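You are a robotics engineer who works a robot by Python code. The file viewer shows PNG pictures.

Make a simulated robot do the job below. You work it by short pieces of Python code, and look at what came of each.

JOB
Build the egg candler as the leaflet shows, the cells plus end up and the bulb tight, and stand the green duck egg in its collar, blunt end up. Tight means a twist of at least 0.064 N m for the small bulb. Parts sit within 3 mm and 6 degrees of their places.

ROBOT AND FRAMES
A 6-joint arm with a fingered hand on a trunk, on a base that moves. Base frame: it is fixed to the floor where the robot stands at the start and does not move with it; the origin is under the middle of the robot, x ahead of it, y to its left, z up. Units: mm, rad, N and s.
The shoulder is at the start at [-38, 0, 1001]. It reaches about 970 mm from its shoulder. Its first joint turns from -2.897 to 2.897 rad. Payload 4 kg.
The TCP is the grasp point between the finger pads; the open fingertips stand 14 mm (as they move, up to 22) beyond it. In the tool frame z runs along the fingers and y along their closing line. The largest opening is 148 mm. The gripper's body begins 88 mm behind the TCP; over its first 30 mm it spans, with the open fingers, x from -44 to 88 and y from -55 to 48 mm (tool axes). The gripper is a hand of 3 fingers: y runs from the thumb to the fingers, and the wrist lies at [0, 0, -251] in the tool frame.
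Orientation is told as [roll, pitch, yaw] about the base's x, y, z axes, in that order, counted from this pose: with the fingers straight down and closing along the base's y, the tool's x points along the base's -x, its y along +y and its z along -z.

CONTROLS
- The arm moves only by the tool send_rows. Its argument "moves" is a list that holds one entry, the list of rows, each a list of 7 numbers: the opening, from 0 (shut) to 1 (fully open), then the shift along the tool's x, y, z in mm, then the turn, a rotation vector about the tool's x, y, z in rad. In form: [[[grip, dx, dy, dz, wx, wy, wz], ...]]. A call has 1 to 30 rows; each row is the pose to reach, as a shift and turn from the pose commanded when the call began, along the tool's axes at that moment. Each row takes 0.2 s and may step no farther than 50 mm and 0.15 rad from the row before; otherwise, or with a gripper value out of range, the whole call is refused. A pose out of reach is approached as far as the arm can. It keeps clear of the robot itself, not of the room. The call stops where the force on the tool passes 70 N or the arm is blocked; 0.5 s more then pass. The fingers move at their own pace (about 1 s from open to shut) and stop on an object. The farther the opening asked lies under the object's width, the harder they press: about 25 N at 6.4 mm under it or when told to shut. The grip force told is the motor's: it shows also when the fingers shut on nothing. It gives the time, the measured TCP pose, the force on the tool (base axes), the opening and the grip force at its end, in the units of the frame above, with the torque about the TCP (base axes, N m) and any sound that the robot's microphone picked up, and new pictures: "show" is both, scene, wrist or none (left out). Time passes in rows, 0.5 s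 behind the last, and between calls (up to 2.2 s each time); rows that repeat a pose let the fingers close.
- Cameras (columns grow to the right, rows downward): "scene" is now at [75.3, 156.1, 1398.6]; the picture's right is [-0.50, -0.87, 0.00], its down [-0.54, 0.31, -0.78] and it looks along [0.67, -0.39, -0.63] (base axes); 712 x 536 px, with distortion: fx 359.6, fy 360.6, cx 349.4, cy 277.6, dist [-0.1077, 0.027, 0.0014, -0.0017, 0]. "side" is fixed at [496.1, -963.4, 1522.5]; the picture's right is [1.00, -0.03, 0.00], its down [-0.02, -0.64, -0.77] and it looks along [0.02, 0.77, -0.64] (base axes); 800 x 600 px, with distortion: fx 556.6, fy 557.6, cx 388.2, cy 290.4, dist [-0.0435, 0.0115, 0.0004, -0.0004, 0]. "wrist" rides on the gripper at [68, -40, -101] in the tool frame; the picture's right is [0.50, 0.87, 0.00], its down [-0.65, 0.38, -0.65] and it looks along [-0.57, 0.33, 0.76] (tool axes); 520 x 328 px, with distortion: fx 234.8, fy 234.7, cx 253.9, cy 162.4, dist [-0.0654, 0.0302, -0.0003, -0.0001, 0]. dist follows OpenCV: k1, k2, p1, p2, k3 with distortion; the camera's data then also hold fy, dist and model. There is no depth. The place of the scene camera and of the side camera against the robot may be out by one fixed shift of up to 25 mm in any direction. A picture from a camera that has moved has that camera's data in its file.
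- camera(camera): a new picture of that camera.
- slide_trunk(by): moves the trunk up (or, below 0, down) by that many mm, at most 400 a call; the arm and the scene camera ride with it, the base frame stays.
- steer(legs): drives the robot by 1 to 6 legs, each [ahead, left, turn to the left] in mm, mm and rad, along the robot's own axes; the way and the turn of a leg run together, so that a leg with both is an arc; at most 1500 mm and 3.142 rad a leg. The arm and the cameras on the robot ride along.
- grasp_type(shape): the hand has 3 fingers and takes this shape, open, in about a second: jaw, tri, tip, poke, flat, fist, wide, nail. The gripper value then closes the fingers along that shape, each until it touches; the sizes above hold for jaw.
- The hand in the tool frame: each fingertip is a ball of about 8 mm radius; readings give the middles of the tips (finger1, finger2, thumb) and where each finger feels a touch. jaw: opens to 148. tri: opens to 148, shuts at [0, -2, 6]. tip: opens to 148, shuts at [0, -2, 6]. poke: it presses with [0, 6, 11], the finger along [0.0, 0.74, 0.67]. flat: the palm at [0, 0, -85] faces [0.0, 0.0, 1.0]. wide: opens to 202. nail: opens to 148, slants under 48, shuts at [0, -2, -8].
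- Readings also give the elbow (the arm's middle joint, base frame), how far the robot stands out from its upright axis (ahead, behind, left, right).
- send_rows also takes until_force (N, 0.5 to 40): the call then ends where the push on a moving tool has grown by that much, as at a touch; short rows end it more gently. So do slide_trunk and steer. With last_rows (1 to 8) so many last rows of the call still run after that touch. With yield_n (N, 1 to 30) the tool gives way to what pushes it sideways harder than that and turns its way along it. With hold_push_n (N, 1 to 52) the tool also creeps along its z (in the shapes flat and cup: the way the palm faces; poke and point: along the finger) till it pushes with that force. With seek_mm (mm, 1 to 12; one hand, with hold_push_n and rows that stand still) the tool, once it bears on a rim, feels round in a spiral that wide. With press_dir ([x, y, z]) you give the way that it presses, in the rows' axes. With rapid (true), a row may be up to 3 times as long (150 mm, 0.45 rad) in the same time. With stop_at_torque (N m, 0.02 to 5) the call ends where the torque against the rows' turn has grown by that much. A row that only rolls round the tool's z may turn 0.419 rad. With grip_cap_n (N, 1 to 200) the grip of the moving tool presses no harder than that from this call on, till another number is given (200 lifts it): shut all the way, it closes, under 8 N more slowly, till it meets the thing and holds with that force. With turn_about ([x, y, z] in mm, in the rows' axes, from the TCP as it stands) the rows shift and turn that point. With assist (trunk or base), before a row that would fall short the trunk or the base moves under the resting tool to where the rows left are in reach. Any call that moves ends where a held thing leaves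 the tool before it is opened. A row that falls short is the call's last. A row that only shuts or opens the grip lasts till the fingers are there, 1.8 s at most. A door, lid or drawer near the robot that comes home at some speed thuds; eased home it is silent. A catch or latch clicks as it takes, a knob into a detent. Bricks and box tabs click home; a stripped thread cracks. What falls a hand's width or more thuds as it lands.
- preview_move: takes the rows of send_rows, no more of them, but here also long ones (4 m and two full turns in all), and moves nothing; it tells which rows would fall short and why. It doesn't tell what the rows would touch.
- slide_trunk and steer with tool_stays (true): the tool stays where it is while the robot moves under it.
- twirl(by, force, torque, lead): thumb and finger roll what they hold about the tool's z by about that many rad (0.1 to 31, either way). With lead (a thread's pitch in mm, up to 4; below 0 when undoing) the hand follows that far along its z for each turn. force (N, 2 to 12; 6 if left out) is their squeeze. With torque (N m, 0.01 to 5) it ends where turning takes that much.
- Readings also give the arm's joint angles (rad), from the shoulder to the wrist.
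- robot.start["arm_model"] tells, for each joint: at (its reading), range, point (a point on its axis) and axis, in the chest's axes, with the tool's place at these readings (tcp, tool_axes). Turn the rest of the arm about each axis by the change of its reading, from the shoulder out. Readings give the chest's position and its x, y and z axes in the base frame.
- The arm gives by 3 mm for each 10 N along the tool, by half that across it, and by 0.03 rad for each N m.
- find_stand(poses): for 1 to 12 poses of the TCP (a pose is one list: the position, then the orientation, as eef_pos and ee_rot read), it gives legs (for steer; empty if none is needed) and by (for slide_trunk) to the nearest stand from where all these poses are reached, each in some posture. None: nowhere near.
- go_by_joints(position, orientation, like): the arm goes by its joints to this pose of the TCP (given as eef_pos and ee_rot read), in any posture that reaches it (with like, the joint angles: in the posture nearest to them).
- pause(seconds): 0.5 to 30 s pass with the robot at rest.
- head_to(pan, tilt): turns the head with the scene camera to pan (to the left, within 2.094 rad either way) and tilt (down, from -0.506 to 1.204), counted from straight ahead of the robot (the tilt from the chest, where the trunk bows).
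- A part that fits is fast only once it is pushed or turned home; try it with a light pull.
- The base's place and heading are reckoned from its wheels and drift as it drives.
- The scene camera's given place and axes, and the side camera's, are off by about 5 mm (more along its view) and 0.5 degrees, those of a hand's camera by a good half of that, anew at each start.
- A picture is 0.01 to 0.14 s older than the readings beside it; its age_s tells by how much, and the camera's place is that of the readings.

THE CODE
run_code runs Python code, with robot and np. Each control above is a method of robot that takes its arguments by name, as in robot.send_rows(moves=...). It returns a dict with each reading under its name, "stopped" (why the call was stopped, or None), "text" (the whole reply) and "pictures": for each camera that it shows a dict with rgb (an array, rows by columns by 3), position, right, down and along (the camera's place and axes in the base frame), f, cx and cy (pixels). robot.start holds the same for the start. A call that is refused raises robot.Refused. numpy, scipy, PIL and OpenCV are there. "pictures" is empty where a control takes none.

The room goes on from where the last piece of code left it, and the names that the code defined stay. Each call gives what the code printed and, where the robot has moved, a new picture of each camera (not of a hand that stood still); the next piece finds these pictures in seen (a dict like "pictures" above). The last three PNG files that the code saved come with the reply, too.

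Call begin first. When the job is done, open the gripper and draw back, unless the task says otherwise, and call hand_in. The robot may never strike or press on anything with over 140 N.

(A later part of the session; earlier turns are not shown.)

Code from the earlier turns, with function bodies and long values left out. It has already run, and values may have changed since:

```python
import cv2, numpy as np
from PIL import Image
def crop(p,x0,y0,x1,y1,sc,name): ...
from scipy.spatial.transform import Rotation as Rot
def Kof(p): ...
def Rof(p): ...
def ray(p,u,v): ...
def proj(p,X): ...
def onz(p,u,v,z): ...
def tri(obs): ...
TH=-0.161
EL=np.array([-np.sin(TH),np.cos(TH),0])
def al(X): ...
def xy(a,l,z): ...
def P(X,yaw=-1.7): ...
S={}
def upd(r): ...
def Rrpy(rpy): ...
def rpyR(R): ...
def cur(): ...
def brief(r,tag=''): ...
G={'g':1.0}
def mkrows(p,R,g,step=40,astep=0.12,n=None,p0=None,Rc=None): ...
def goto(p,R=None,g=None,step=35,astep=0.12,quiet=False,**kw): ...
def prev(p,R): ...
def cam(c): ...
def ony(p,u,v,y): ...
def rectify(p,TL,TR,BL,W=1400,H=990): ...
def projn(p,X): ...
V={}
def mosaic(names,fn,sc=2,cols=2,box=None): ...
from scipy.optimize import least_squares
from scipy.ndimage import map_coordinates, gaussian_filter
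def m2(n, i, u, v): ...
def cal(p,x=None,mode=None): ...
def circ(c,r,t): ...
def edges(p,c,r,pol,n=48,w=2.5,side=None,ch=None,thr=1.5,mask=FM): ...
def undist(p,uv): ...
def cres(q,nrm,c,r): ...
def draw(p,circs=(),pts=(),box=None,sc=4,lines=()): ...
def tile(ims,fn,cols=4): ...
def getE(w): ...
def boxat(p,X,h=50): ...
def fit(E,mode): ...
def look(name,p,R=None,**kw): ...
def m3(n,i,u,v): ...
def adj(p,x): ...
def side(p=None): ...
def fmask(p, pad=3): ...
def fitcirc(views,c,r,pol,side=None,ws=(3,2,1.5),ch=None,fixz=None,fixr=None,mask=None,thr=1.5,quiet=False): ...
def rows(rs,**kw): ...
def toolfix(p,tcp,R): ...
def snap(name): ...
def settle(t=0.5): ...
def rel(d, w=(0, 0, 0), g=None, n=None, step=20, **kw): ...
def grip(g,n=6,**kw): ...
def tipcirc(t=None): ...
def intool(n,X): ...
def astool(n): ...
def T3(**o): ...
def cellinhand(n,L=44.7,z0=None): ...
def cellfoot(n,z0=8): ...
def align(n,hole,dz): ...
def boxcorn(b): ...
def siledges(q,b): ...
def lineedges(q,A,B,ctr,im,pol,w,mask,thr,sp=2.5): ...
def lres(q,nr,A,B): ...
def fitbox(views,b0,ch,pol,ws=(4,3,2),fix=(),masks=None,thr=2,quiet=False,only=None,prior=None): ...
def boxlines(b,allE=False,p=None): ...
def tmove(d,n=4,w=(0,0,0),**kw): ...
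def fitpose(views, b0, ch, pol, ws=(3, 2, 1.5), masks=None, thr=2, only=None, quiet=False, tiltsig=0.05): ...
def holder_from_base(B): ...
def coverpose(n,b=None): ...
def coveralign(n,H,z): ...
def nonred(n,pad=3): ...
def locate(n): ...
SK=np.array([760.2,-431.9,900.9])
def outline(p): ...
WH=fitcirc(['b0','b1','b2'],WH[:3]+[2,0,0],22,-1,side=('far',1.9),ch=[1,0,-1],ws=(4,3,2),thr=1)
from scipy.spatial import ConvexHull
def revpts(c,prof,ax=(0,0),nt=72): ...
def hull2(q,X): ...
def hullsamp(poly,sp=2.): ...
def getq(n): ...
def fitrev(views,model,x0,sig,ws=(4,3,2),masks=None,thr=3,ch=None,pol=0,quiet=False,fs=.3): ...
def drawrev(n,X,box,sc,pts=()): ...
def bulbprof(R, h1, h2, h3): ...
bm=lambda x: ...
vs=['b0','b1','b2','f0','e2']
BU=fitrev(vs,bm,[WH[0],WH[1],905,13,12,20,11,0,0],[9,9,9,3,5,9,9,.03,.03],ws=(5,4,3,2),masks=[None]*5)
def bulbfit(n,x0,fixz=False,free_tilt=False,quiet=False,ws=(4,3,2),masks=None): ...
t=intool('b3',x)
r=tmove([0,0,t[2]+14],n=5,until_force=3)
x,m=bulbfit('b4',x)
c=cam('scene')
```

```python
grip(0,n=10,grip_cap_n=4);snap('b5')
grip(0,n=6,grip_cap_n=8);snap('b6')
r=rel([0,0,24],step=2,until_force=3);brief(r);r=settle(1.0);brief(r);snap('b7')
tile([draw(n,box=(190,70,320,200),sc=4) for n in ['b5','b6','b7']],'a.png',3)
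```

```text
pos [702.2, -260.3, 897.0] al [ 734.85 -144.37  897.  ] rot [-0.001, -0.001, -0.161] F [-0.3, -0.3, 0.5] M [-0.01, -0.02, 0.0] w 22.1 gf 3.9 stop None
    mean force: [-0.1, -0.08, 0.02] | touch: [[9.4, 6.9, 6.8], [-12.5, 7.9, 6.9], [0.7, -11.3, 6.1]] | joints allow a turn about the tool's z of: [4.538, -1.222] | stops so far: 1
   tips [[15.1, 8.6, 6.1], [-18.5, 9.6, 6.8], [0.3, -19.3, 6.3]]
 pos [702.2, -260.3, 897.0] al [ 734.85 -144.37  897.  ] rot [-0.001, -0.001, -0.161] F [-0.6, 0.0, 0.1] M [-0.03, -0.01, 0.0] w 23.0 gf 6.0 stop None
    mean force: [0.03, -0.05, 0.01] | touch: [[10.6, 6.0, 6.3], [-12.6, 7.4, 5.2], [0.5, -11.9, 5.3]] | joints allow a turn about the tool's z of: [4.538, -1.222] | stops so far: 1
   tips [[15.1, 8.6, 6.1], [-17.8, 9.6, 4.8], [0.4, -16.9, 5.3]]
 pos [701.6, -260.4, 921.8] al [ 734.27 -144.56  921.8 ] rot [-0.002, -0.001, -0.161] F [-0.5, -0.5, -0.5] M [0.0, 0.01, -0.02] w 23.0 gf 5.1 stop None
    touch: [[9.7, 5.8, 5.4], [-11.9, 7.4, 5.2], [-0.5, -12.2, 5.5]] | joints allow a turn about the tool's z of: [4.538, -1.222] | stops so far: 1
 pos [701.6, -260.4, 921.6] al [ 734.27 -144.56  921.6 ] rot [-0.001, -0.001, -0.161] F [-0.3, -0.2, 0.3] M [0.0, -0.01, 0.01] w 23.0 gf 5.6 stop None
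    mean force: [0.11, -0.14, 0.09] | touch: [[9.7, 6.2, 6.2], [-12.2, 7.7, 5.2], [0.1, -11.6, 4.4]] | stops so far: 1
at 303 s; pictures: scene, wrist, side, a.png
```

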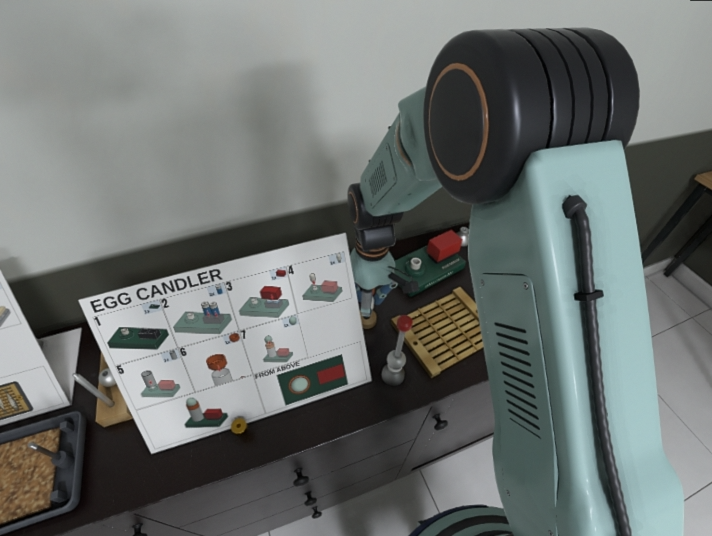

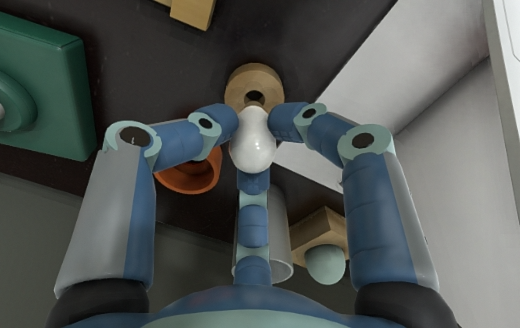

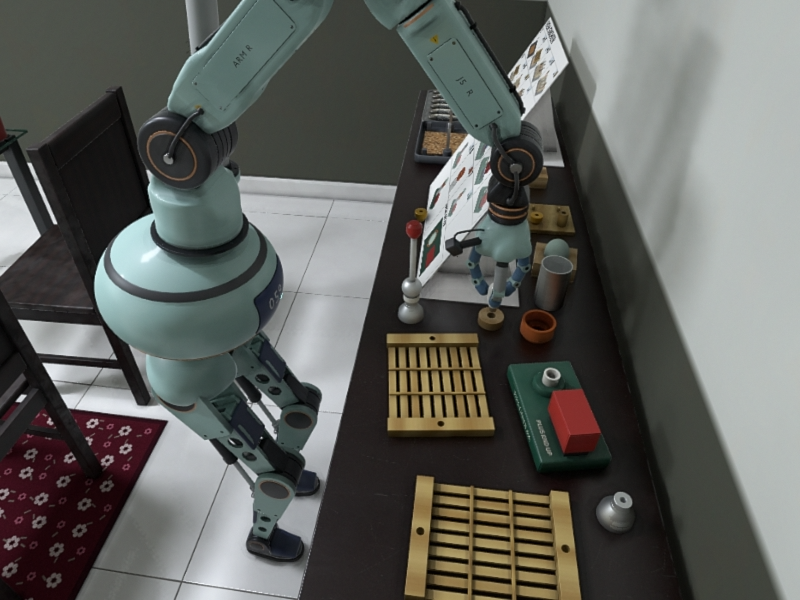

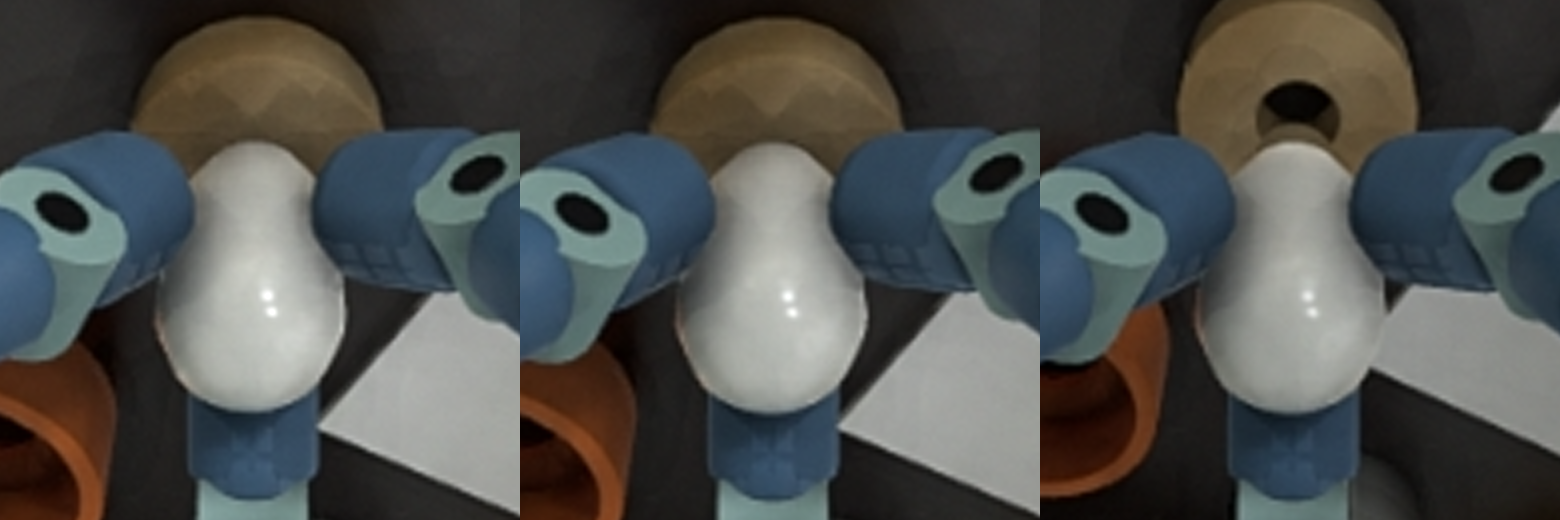

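```python
r=rel(np.r_[-80*EL[:2],8],step=10);brief(r)
r=rel([0,0,50],step=12)
look('b8',np.r_[SK[:2],985],-1.5,step=20);ps1=side()
look('b9',np.r_[SK[:2],975],-0.3,step=20);ps2=side()
tile([draw('b8',box=(200,50,310,185),sc=4)[:540,:440],draw('b9',box=(200,50,310,185),sc=4)[:540,:440]]+[cv2.resize(draw(p,box=boxat(p,np.r_[SK[:2],940],45),sc=6),(540,540)) for p in(ps1,ps2)],'a.png',4)
```

```text
pos [689.4, -339.9, 928.4] al [ 734.97 -224.99  928.4 ] rot [-0.001, -0.001, -0.161] F [0.6, 0.4, -0.6] M [-0.03, 0.0, 0.01] w 23.0 gf 5.2 stop None
    touch: [[8.9, 5.7, 5.5], [-11.7, 8.3, 5.1], [-0.4, -11.9, 4.9]] | joints allow a turn about the tool's z of: [4.712, -1.047] | stops so far: 1
 pos [760.7, -431.7, 984.2] al [ 820.07 -304.17  984.2 ] rot [0.0, 0.003, -1.502] F [0.3, 0.2, 0.1] M [0.02, 0.0, 0.04] w 23.0 gf 5.8 stop None
    touch: [[10.6, 6.7, 6.4], [-12.0, 7.0, 5.1], [-0.2, -11.9, 5.5]] | joints allow a turn about the tool's z of: [3.491, -2.443] | stops so far: 1
 pos [759.7, -431.7, 974.4] al [ 819.08 -304.33  974.4 ] rot [0.001, 0.004, -0.301] F [-0.1, -0.2, 0.0] M [0.01, 0.01, -0.02] w 23.6 gf 5.4 stop None
    touch: [[9.7, 6.7, 5.4], [-12.2, 8.3, 5.3], [-0.4, -12.2, 4.7]] | joints allow a turn about the tool's z of: [4.712, -1.222] | stops so far: 1
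at 313 s; pictures: scene, wrist, side, a.png
```

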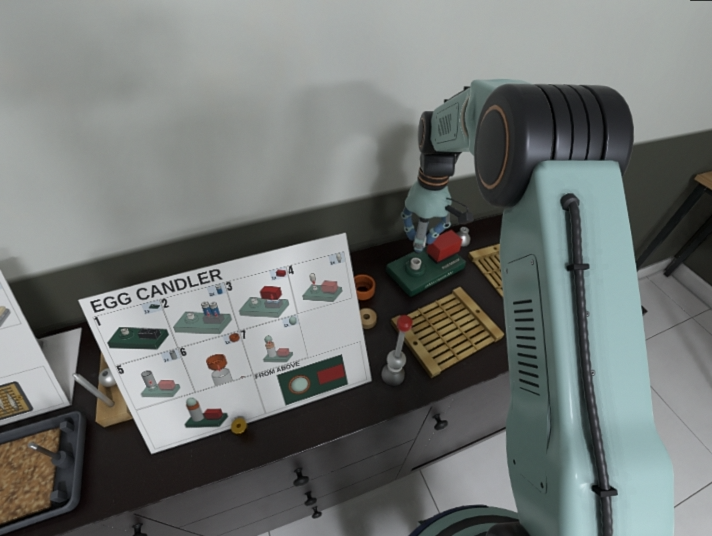

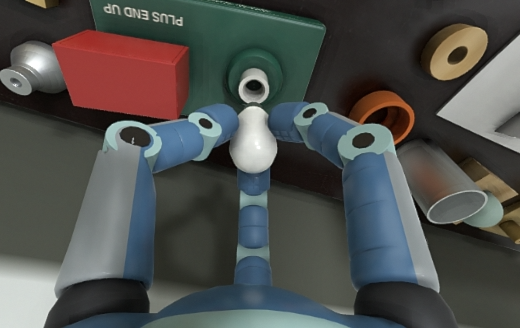

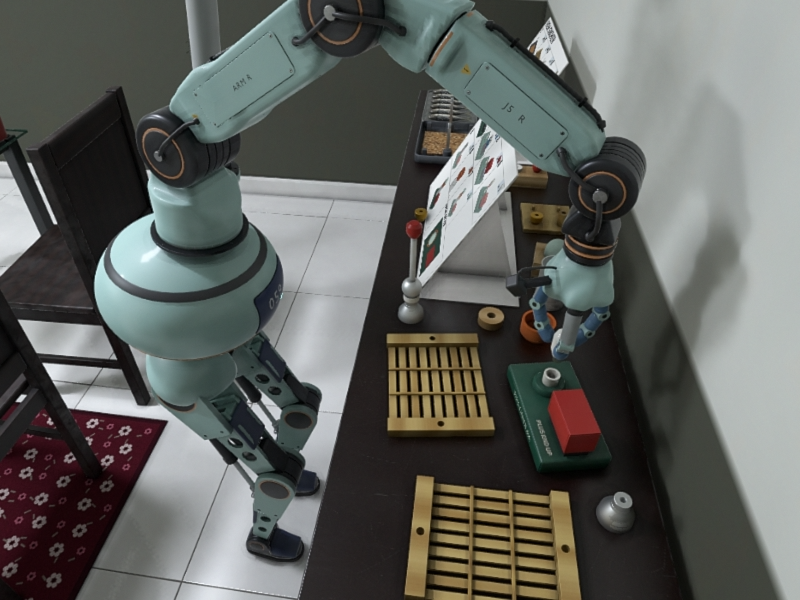

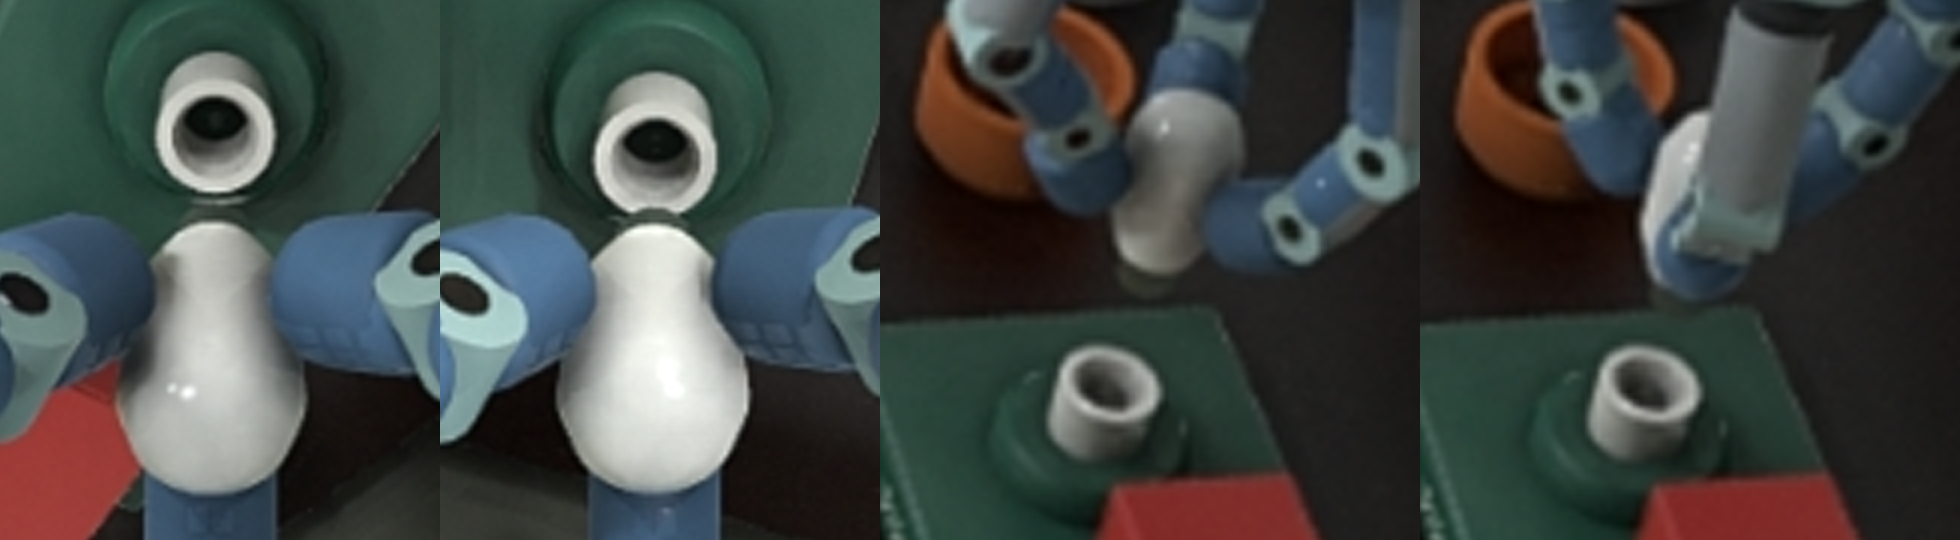

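```python
def bluemask(n,pad=2):
    im=getq(n)['rgb'].astype(int);m=((im[...,2]-im[...,0])>22)&((im[...,2]-im[...,1])>8);return cv2.dilate(m.astype(np.uint8),np.ones((2*pad+1,2*pad+1),np.uint8))
def bulbhand(n,x0=(0,0,13,0,0)):
    t=astool(n);mk=bluemask(n,2);mk[165:]=0
    m=lambda x:bm(np.r_[x[:3],BU[3:7],x[3:5]])
    x=fitrev([t],m,x0,[20,20,1,.05,.05],ws=(3,2,1.5),masks=[mk],quiet=True)
    ax=Rot.from_rotvec([x[3],x[4],0]).apply([0,0,1]);tip=x[:3]-61*ax
    print(n,'top',x[:3],'tilt deg',x[3:]*57.3,'tip',tip);return x,tip,drawrev(t,m(x),(205,85,305,185),4,fitrev.E[0][1])
o=[bulbhand(n) for n in ['b4','b6','b7','b8','b9']]
tile([a[2] for a in o],'a.png',5)
for n in ['b8','b9']:
    s_=fitcirc([n],SK,8.3,1,fixz=900.9,fixr=8.3);s2=fitcirc([n],SK,12,-1,side=('far',1.4),fixz=900.9,fixr=12.05);print(intool(n,s_),intool(n,s2))
```

```text
b4 top [ 1.27  0.13 11.98] tilt deg [-0.11  1.19] tip [  0.     0.01 -49.01]
b6 top [ 1.94 -0.18 13.15] tilt deg [0.08 1.03] tip [  0.84  -0.09 -47.84]
b7 top [ 2.26 -0.16 12.95] tilt deg [0.1  1.53] tip [  0.64  -0.05 -48.03]
b8 top [ 2.76  0.35 12.65] tilt deg [-0.68  2.08] tip [  0.55  -0.37 -48.31]
b9 top [ 1.57  0.01 13.29] tilt deg [-0.02  0.48] tip [  1.06  -0.01 -47.7 ]
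circle [ 759.45 -431.85  900.9     8.3 ] al [ 818.85 -304.52  900.9 ] med 0.14 35
circle [ 759.6  -431.35  900.9    12.05] al [ 818.92 -304.    900.9 ] med 0.02 38
[-0.01 -0.93 83.18] [ 0.48 -0.74 83.18]
circle [ 759.66 -431.98  900.9     8.31] al [ 819.08 -304.61  900.9 ] med 0.29 36
circle [ 759.4  -432.11  900.9    12.05] al [ 818.85 -304.79  900.9 ] med 0.07 32
[-0.46 -0.12 73.65] [-0.25 -0.32 73.65]
at 313 s; pictures: a.png
```

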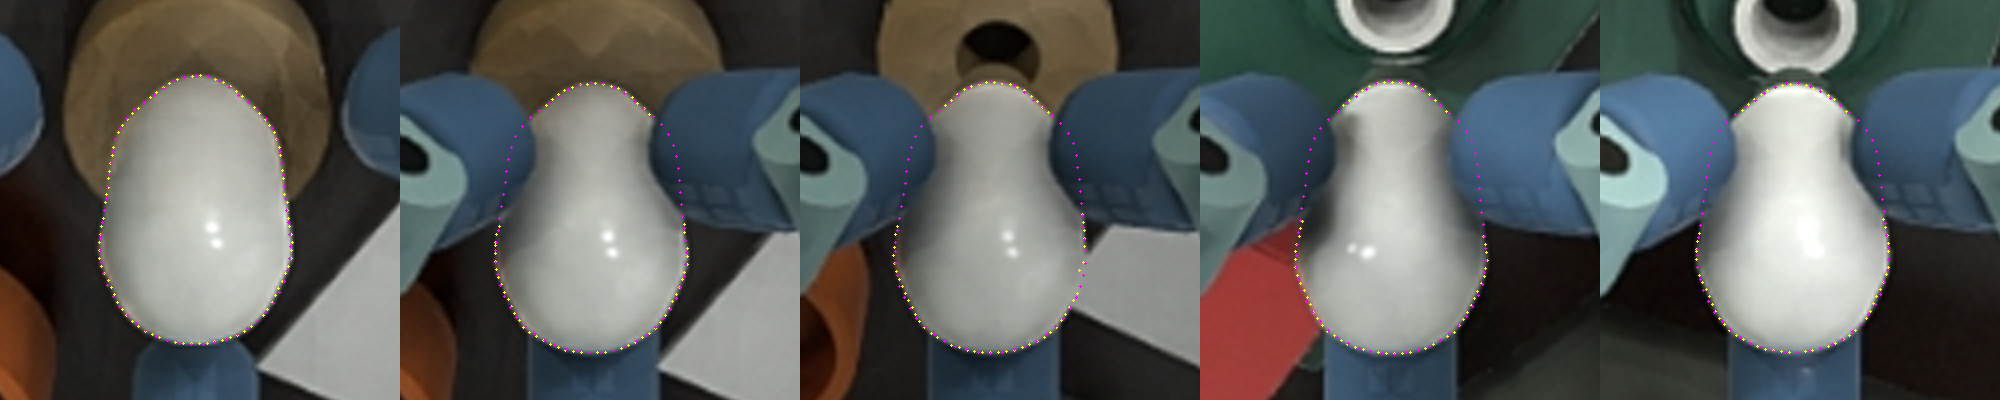

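```python
r=tmove([0.45,-0.1,20],n=4,until_force=2);brief(r);settle();snap('b10')
s2=fitcirc(['b10'],np.r_[SK[:2],884],12,-1,side=('near',1.2),fixz=884,fixr=12.05);print(intool('b10',s2))
r=tmove([0,0,24],n=24,until_force=2);brief(r);r=settle();brief(r);snap('b11')
tile([draw(n,box=(200,55,310,185),sc=5) for n in ['b10','b11']],'a.png',2)
```

```text
pos [758.1, -432.4, 953.8] al [ 817.61 -305.28  953.8 ] rot [0.001, 0.004, -0.303] F [-0.3, -0.4, 0.4] M [-0.04, 0.0, -0.02] w 23.8 gf 5.7 stop None
    touch: [[10.5, 6.7, 6.4], [-11.5, 8.0, 5.4], [0.1, -11.8, 5.2]] | joints allow a turn about the tool's z of: [4.712, -1.222] | stops so far: 1
circle [ 760.22 -431.65  884.     12.05] al [ 819.58 -304.2   884.  ] med 0.08 38
[-1.75  0.48 70.4 ]
 pos [757.6, -431.5, 941.2] al [ 816.97 -304.47  941.2 ] rot [0.001, 0.002, -0.303] F [-0.2, -0.9, 0.6] M [0.0, -0.02, 0.02] w 22.7 gf 6.2 stop stopped in row 16: the force on the tool changed by as much as was asked; the commanded pose now lies on the row's line, as far along as the tool got
    touch: [[10.3, 7.4, 5.3], [-12.5, 7.7, 4.8], [-0.5, -12.0, 5.4]] | joints allow a turn about the tool's z of: [4.712, -1.222] | stops so far: 1 | stopped in row 16: the force on the tool changed by as much as was asked; the commanded pose now lies on the row's line, as far along as the tool got
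 pos [757.6, -431.5, 941.2] al [ 816.97 -304.47  941.2 ] rot [0.001, 0.002, -0.303] F [-0.1, -0.3, 1.1] M [-0.01, 0.04, -0.01] w 22.7 gf 5.8 stop None
    mean force: [-0.38, -0.71, 1.44] | touch: [[10.2, 6.9, 6.6], [-11.7, 7.4, 4.8], [0.7, -11.8, 4.8]] | stops so far: 1
at 319 s; pictures: scene, wrist, side, a.png
```

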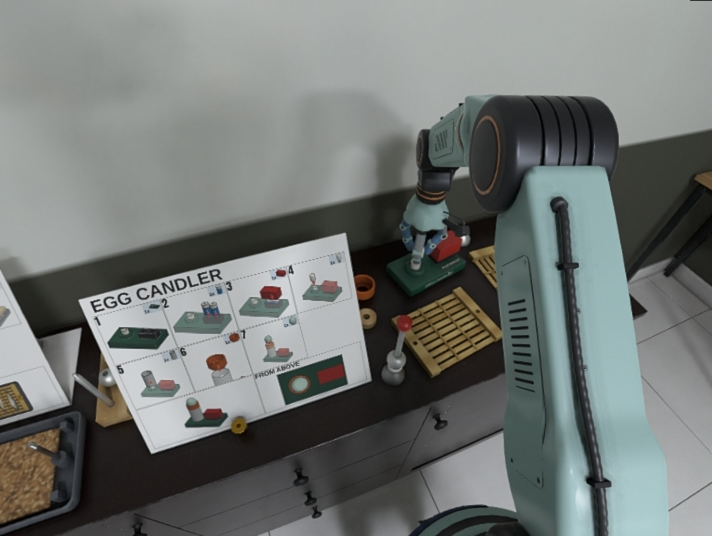

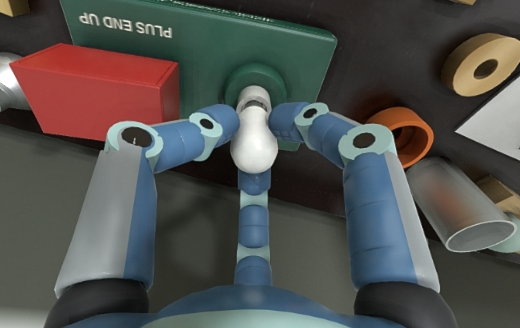

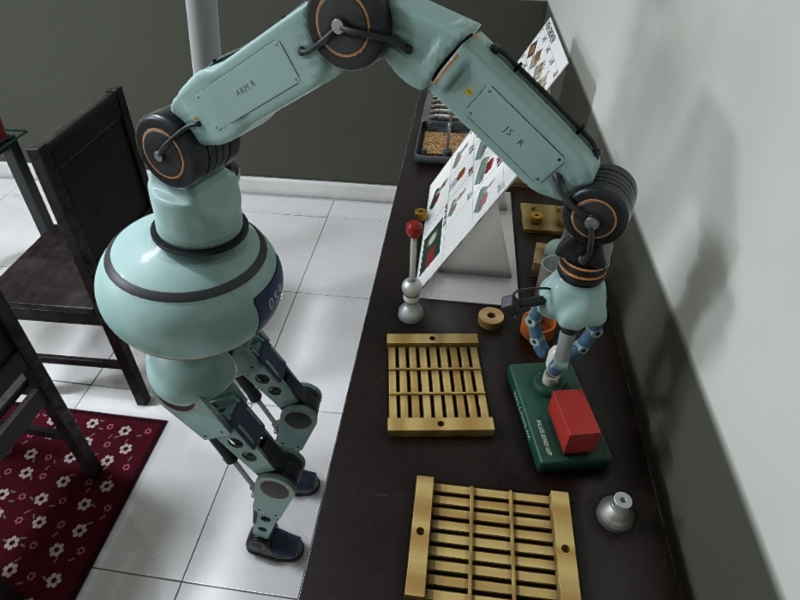

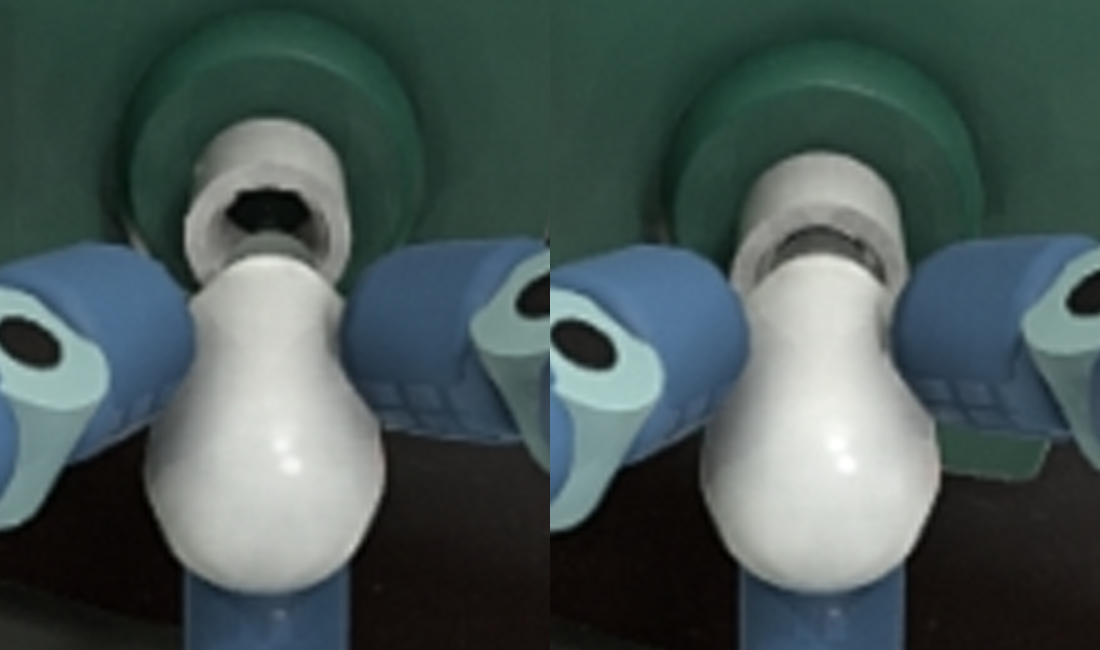

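```python
for n in ['b7','b9']:
    t=astool(n);q=cal(t)
    for z0 in(-44,-48):
        e=edges(t,[0.8,-0.1,z0],7,0,side=('near',0.9),mask=None,w=1.5,thr=1)
        s=least_squares(lambda z:cres(q,undist(q,e),[0.8,-0.1,z[0]],7),[z0],loss='soft_l1',f_scale=.2);print(n,z0,s.x,len(e))
for n in ['b9','b10','b11']:
    s2=fitcirc([n],np.r_[SK[:2],884],12,-1,side=('near',1.2),fixz=884,fixr=12.05,quiet=True);print(n,intool(n,s2))
s3=fitcirc(['b11'],np.r_[s2[:2],900.9],8.3,1,side=('near',1.0),fixz=900.9,fixr=8.3,ws=(2,1.5));print(intool('b11',s3))
x,tip,im=bulbhand('b11')
p=side();c=cam('scene')
tile([draw('b11',[(s2,12.05),(s3,8.3)],box=(220,75,290,145),sc=8),draw(p,box=boxat(p,np.r_[SK[:2],915],35),sc=8),draw(c,box=(395,235,435,275),sc=14)],'a.png',3)
```

```text
b7 -44 [-42.08] 46
b7 -48 [-48.04] 15
b9 -44 [-42.72] 9
b9 -48 [-47.1] 15
b9 [-0.94  0.18 90.55]
b10 [-1.75  0.48 70.4 ]
b11 [-1.49  0.7  57.25]
circle [ 758.68 -431.22  900.9     8.3 ] al [ 817.99 -304.03  900.9 ] med 0.15 38
[-0.58  0.13 40.35]
b11 top [ 1.61  0.51 13.26] tilt deg [-0.29  0.95] tip [  0.6    0.2  -47.73]
at 319 s; pictures: a.png
```

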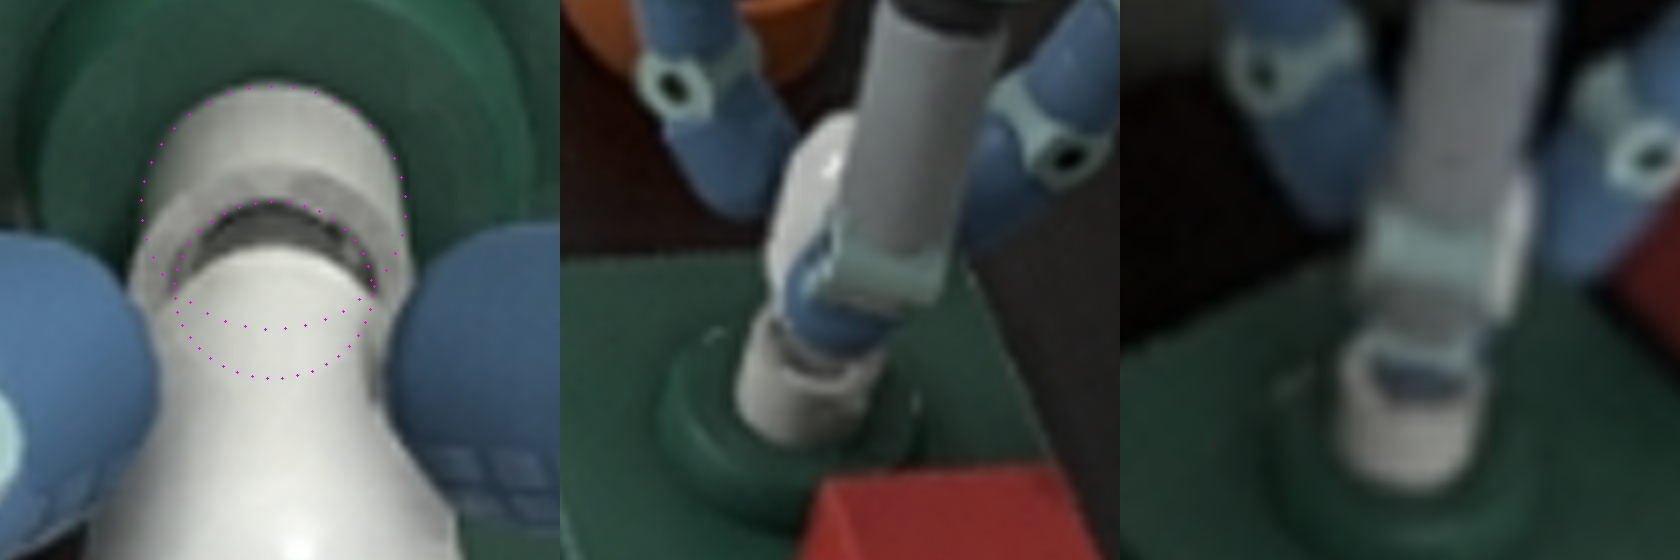

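```python
r=tmove([-0.7,0.2,0],n=1);brief(r)
r=upd(robot.twirl(by=3.0,force=6,torque=0.08,lead=2.5));print(r['text'])
snap('b12')
try:
    x,tip,im=bulbhand('b12');print('top z',V['b12']['tcp'][2]+x[2]);Image.fromarray(im).save('a.png')
except Exception as e: print(e)
```

```text
pos [757.8, -431.5, 941.4] al [ 817.17 -304.44  941.4 ] rot [0.001, 0.004, -0.303] F [-1.6, 0.2, 0.8] M [0.02, 0.01, 0.02] w 22.4 gf 5.9 stop None
    touch: [[10.0, 7.1, 6.3], [-12.2, 7.7, 5.1], [0.0, -11.5, 3.9]] | joints allow a turn about the tool's z of: [4.712, -1.222] | stops so far: 1
time_s: 327.7
eef_pos: [763.1, -432.0, 942.4]
ee_rot: [0.0, 0.003, 2.983]
wrist_force: [0.5, -0.3, 0.1]
mean force: [-0.63, 0.7, -0.01]
moment: [0.0, 0.01, -0.03]
width: 33.3
gripper_force: 0.1
shape: tip
fingertips: [[20.4, 12.4, 6.1], [-20.7, 12.2, 5.2], [-0.1, -24.5, 5.5]]
joint angles: [0.325, 0.777, 0.0, 1.293, 0.042, 0.969, 1.227]
elbow: [494.8, -288.1, 1356.3]
trunk travel left (down, up): [-294.0, 23.0]
robot x, y, heading: [231.9, -147.6, -0.155]
stands out: [665.0, 261.0, 355.0, 260.0]
chest position: [182.5, -143.6, 1150.1]
chest axes: [[0.9819, -0.1553, -0.1082], [0.1562, 0.9877, 0.0], [0.1069, -0.0169, 0.9941]]
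head pan, tilt: [-0.353, 0.852]
stops so far: 1
fingers rolled: 3.002
strokes: 2
b12 top [ 4.92 -0.83 12.07] tilt deg [0.9 5.7] tip [ -1.13   0.12 -48.62]
top z 953.7692240036066
at 328 s; pictures: scene, wrist, side, a.png
```

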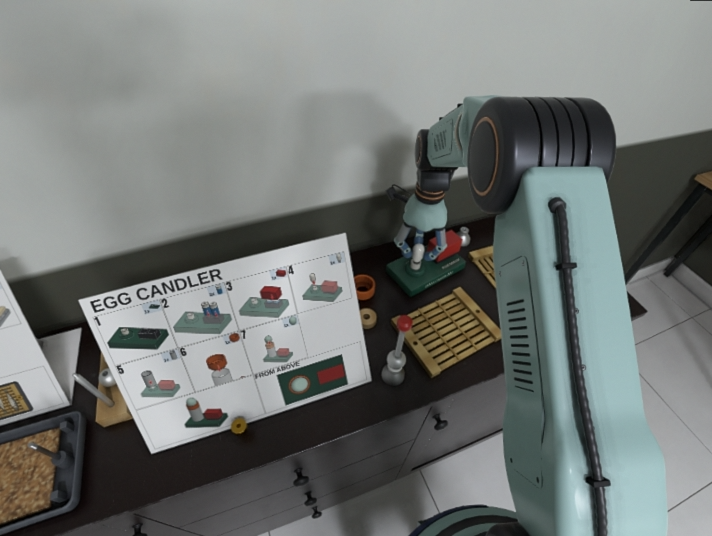

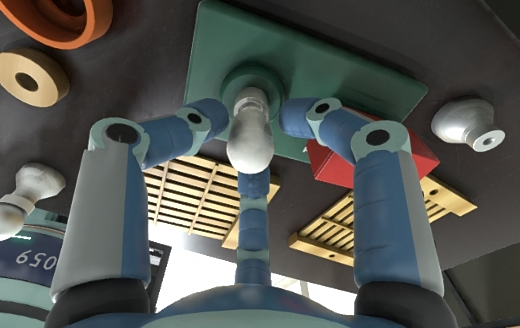

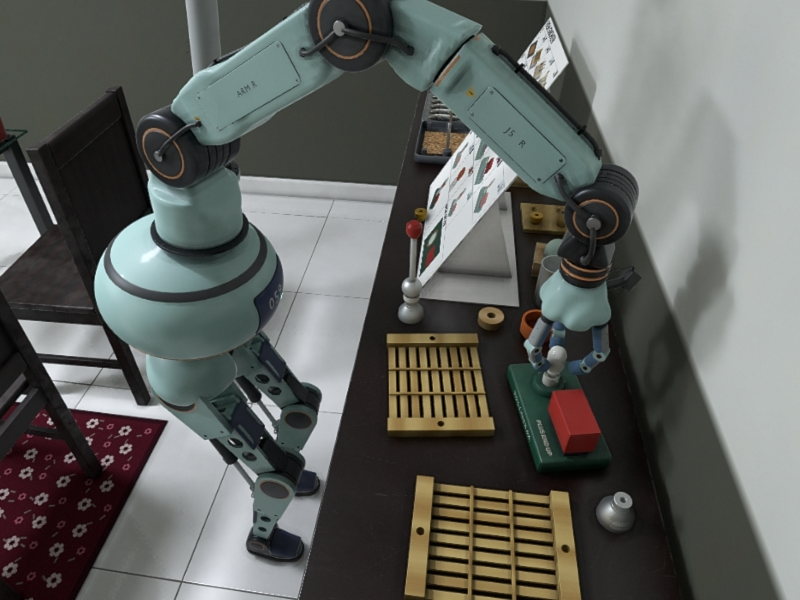

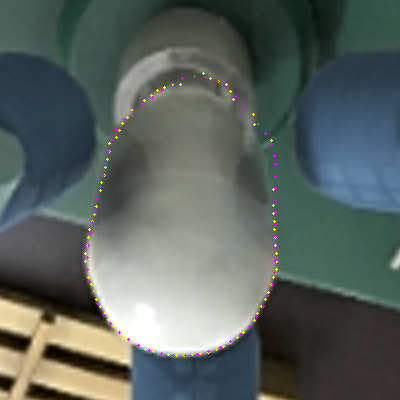

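```python
s2=fitcirc(['b12'],np.r_[SK[:2],884],12,-1,side=('near',1.2),fixz=884,fixr=12.05,ws=(5,3,2));print(intool('b12',s2))
p=side();c=cam('scene')
tile([draw('b12',[(s2,12.05),(np.r_[s2[:2],900.9],12.05)],box=(205,80,305,180),sc=6),draw(p,box=boxat(p,np.r_[SK[:2],920],37),sc=600/74),draw(c,box=(392,225,442,275),sc=12)],'a.png',3)
```

```text
circle [ 759.53 -432.09  884.     12.05] al [ 818.98 -304.74  884.  ] med 0.32 38
[-3.57  0.08 57.68]
at 328 s; pictures: a.png
```

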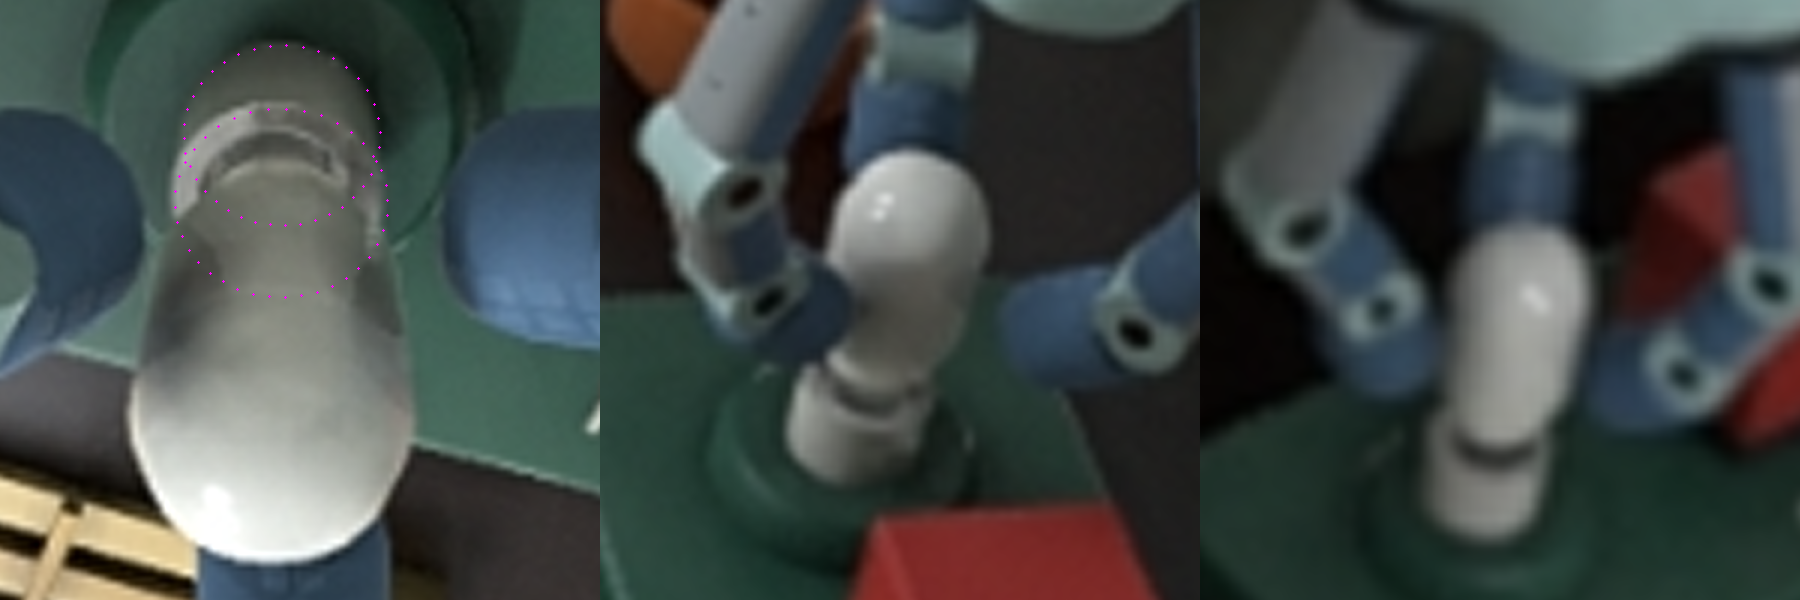

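```python
grip(0.4,n=4)
goto(np.r_[759.5,-431.9,941],-1.5,quiet=True);settle();snap('b13')
goto(np.r_[759.5,-431.9,941],0.3,quiet=True);settle();snap('b14')
def bulbworld(ns,x0,sig=(9,9,9,1e-4,1e-4)):
    m=lambda x:bm(np.r_[x[:3],BU[3:7],x[3:5]]);mk=[]
    for n in ns:
        k=np.zeros((328,520),np.uint8);k[:int(projn(cal(n),np.array([x0[0],x0[1],x0[2]-36]))[1])-6]=1;mk.append(k)
    x=fitrev(ns,m,x0,sig,ws=(3,2,1.5),masks=mk);return x,m
x,m=bulbworld(['b13','b14'],[759.5,-431.9,953,0,0]);x2,m=bulbworld(['b13','b14'],x,sig=(9,9,9,.05,.05));print(x2[3:]*57.3)
for n in ['b13','b14']:
    s2=fitcirc([n],np.r_[SK[:2],884],12,-1,side=('near',1.2),fixz=884,fixr=12.05,ws=(3,2),quiet=True);print(intool(n,s2),intool(n,bulbworld([n],x)[0]))
tile([drawrev(n,m(x),(195,70,315,190),5,E[1]) for n,E in zip(['b13','b14'],fitrev.E*2)],'a.png',2)
```

```text
pos [763.1, -432.0, 942.4] al [ 822.48 -304.08  942.4 ] rot [0.0, 0.003, 2.983] F [-0.5, -0.1, 0.0] M [0.0, 0.01, 0.0] w 59.8 gf 0.1 stop None
    mean force: [-0.04, -0.13, -0.14] | joints allow a turn about the tool's z of: [1.745, -4.189] | stops so far: 1
   tips [[33.3, 18.3, 6.5], [-33.7, 18.8, 6.3], [0.5, -37.3, 6.4]]
rev [ 759.87 -431.45  954.34   -0.     -0.  ] med px 0.13 146
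rev [ 759.84 -431.45  954.35    0.     -0.  ] med px 0.13 142
[ 0.   -0.05]
rev [ 759.82 -431.44  954.28    0.     -0.  ] med px 0.12 74
[ 0.25  0.67 55.98] [  0.73   0.35 -14.29]
rev [ 759.99 -431.37  954.33    0.      0.  ] med px 0.13 73
[-2.07  1.29 56.5 ] [ -1.65   0.42 -13.83]
at 337 s; pictures: scene, wrist, side, a.png
```

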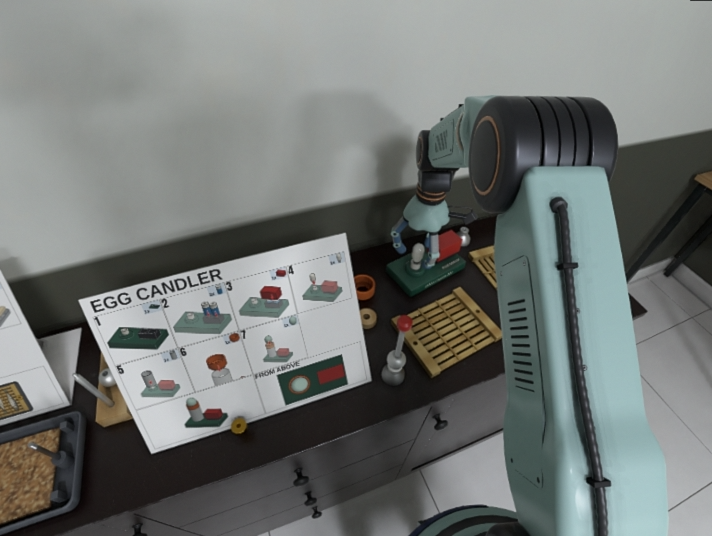

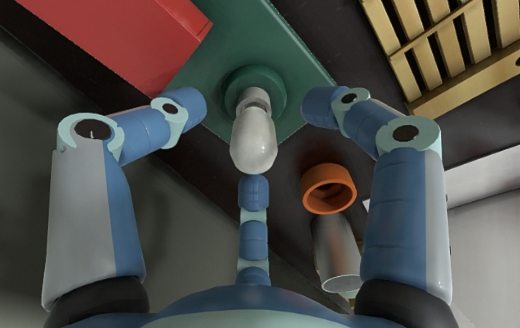

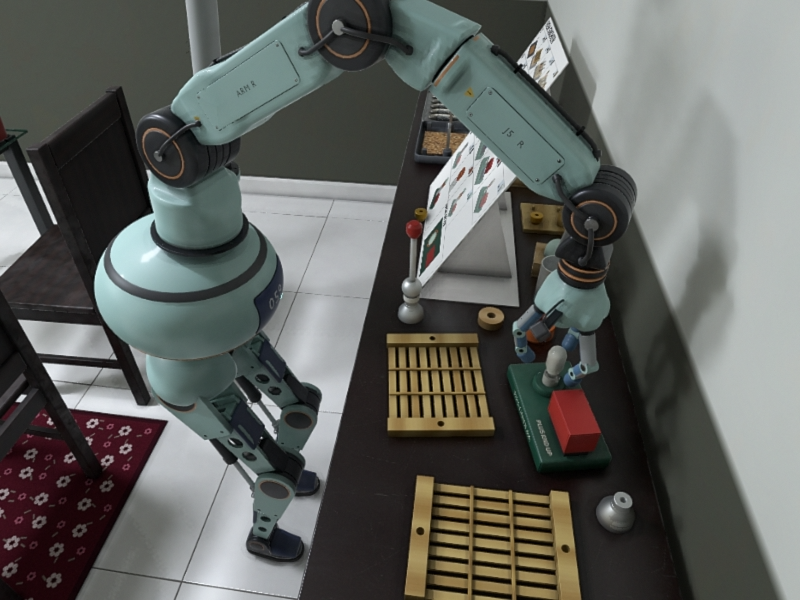

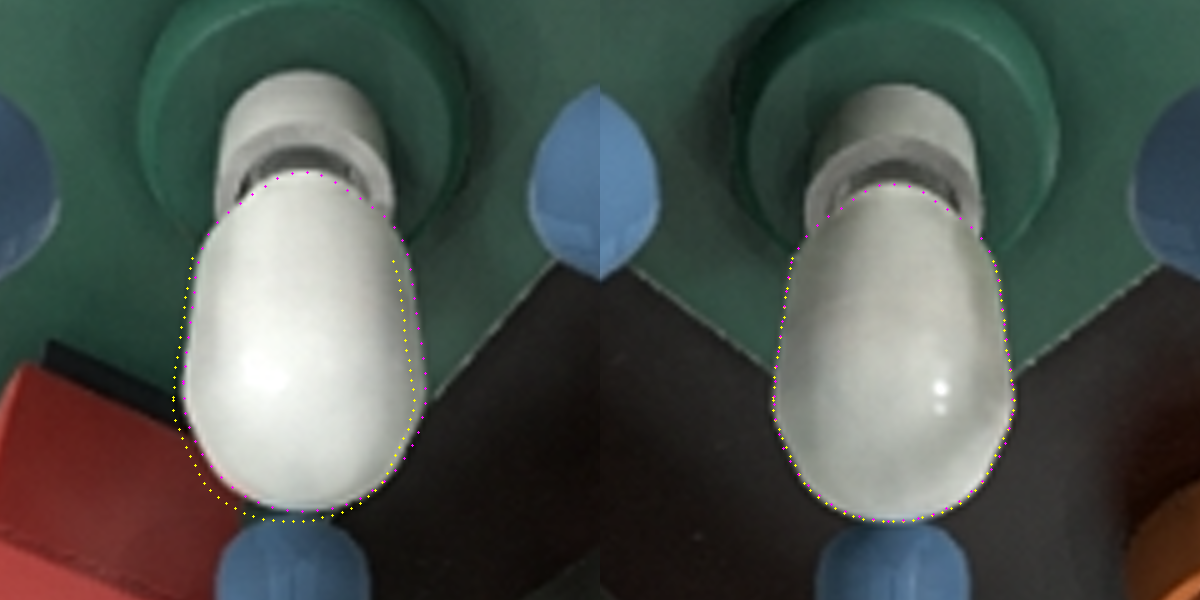

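```python
BX=np.array([759.9,-431.4,954.3,0,0])
def centre_on_bulb(tag,yaw=0.3,dz=14):
    global BX
    if G['g']<0.35: rows([[0.4,0,0,0,0,0,0]]*3);G['g']=0.4
    y=S['ee_rot'][2];y=y-2*np.pi if y>1.2 else y
    if yaw-y>2.8: goto(np.r_[BX[:2],BX[2]-dz],(y+yaw)/2,quiet=True)
    goto(np.r_[BX[:2],BX[2]-dz],yaw,quiet=True);settle();snap(tag)
    x,m=bulbworld([tag],BX);s2=fitcirc([tag],np.r_[SK[:2],884],12,-1,side=('near',1.2),fixz=884,fixr=12.05,ws=(3,2),quiet=True)
    t=intool(tag,x);print('bulb in tool',t,'socket',intool(tag,s2));BX[2]=x[2]
    if np.hypot(*t[:2])>0.5: tmove([t[0],t[1],0],n=1)
    return x
r=tmove([-1.65,0.42,0],n=1)
r=upd(robot.twirl(by=3.2,force=6,torque=0.08,lead=2.5));G['g']=0.2;brief(r)
x=centre_on_bulb('b15')
Image.fromarray(np.hstack([draw(n,box=(195,70,315,190),sc=5) for n in ['b14','b15']])).save('a.png')
```

```text
pos [759.1, -430.0, 939.4] al [ 818.21 -302.75  939.4 ] rot [0.0, -0.007, -2.903] F [-0.1, 0.3, 0.5] M [-0.02, 0.01, 0.02] w 29.7 gf 0.0 stop None
    mean force: [0.1, 0.16, 0.2] | stops so far: 1 | fingers rolled: 3.194 | strokes: 2
rev [ 760.17 -432.3   953.43    0.      0.  ] med px 0.13 72
bulb in tool [ -0.62  -0.66 -12.87] socket [-1.02  0.4  56.56]
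at 356 s; pictures: scene, wrist, side, a.png
```

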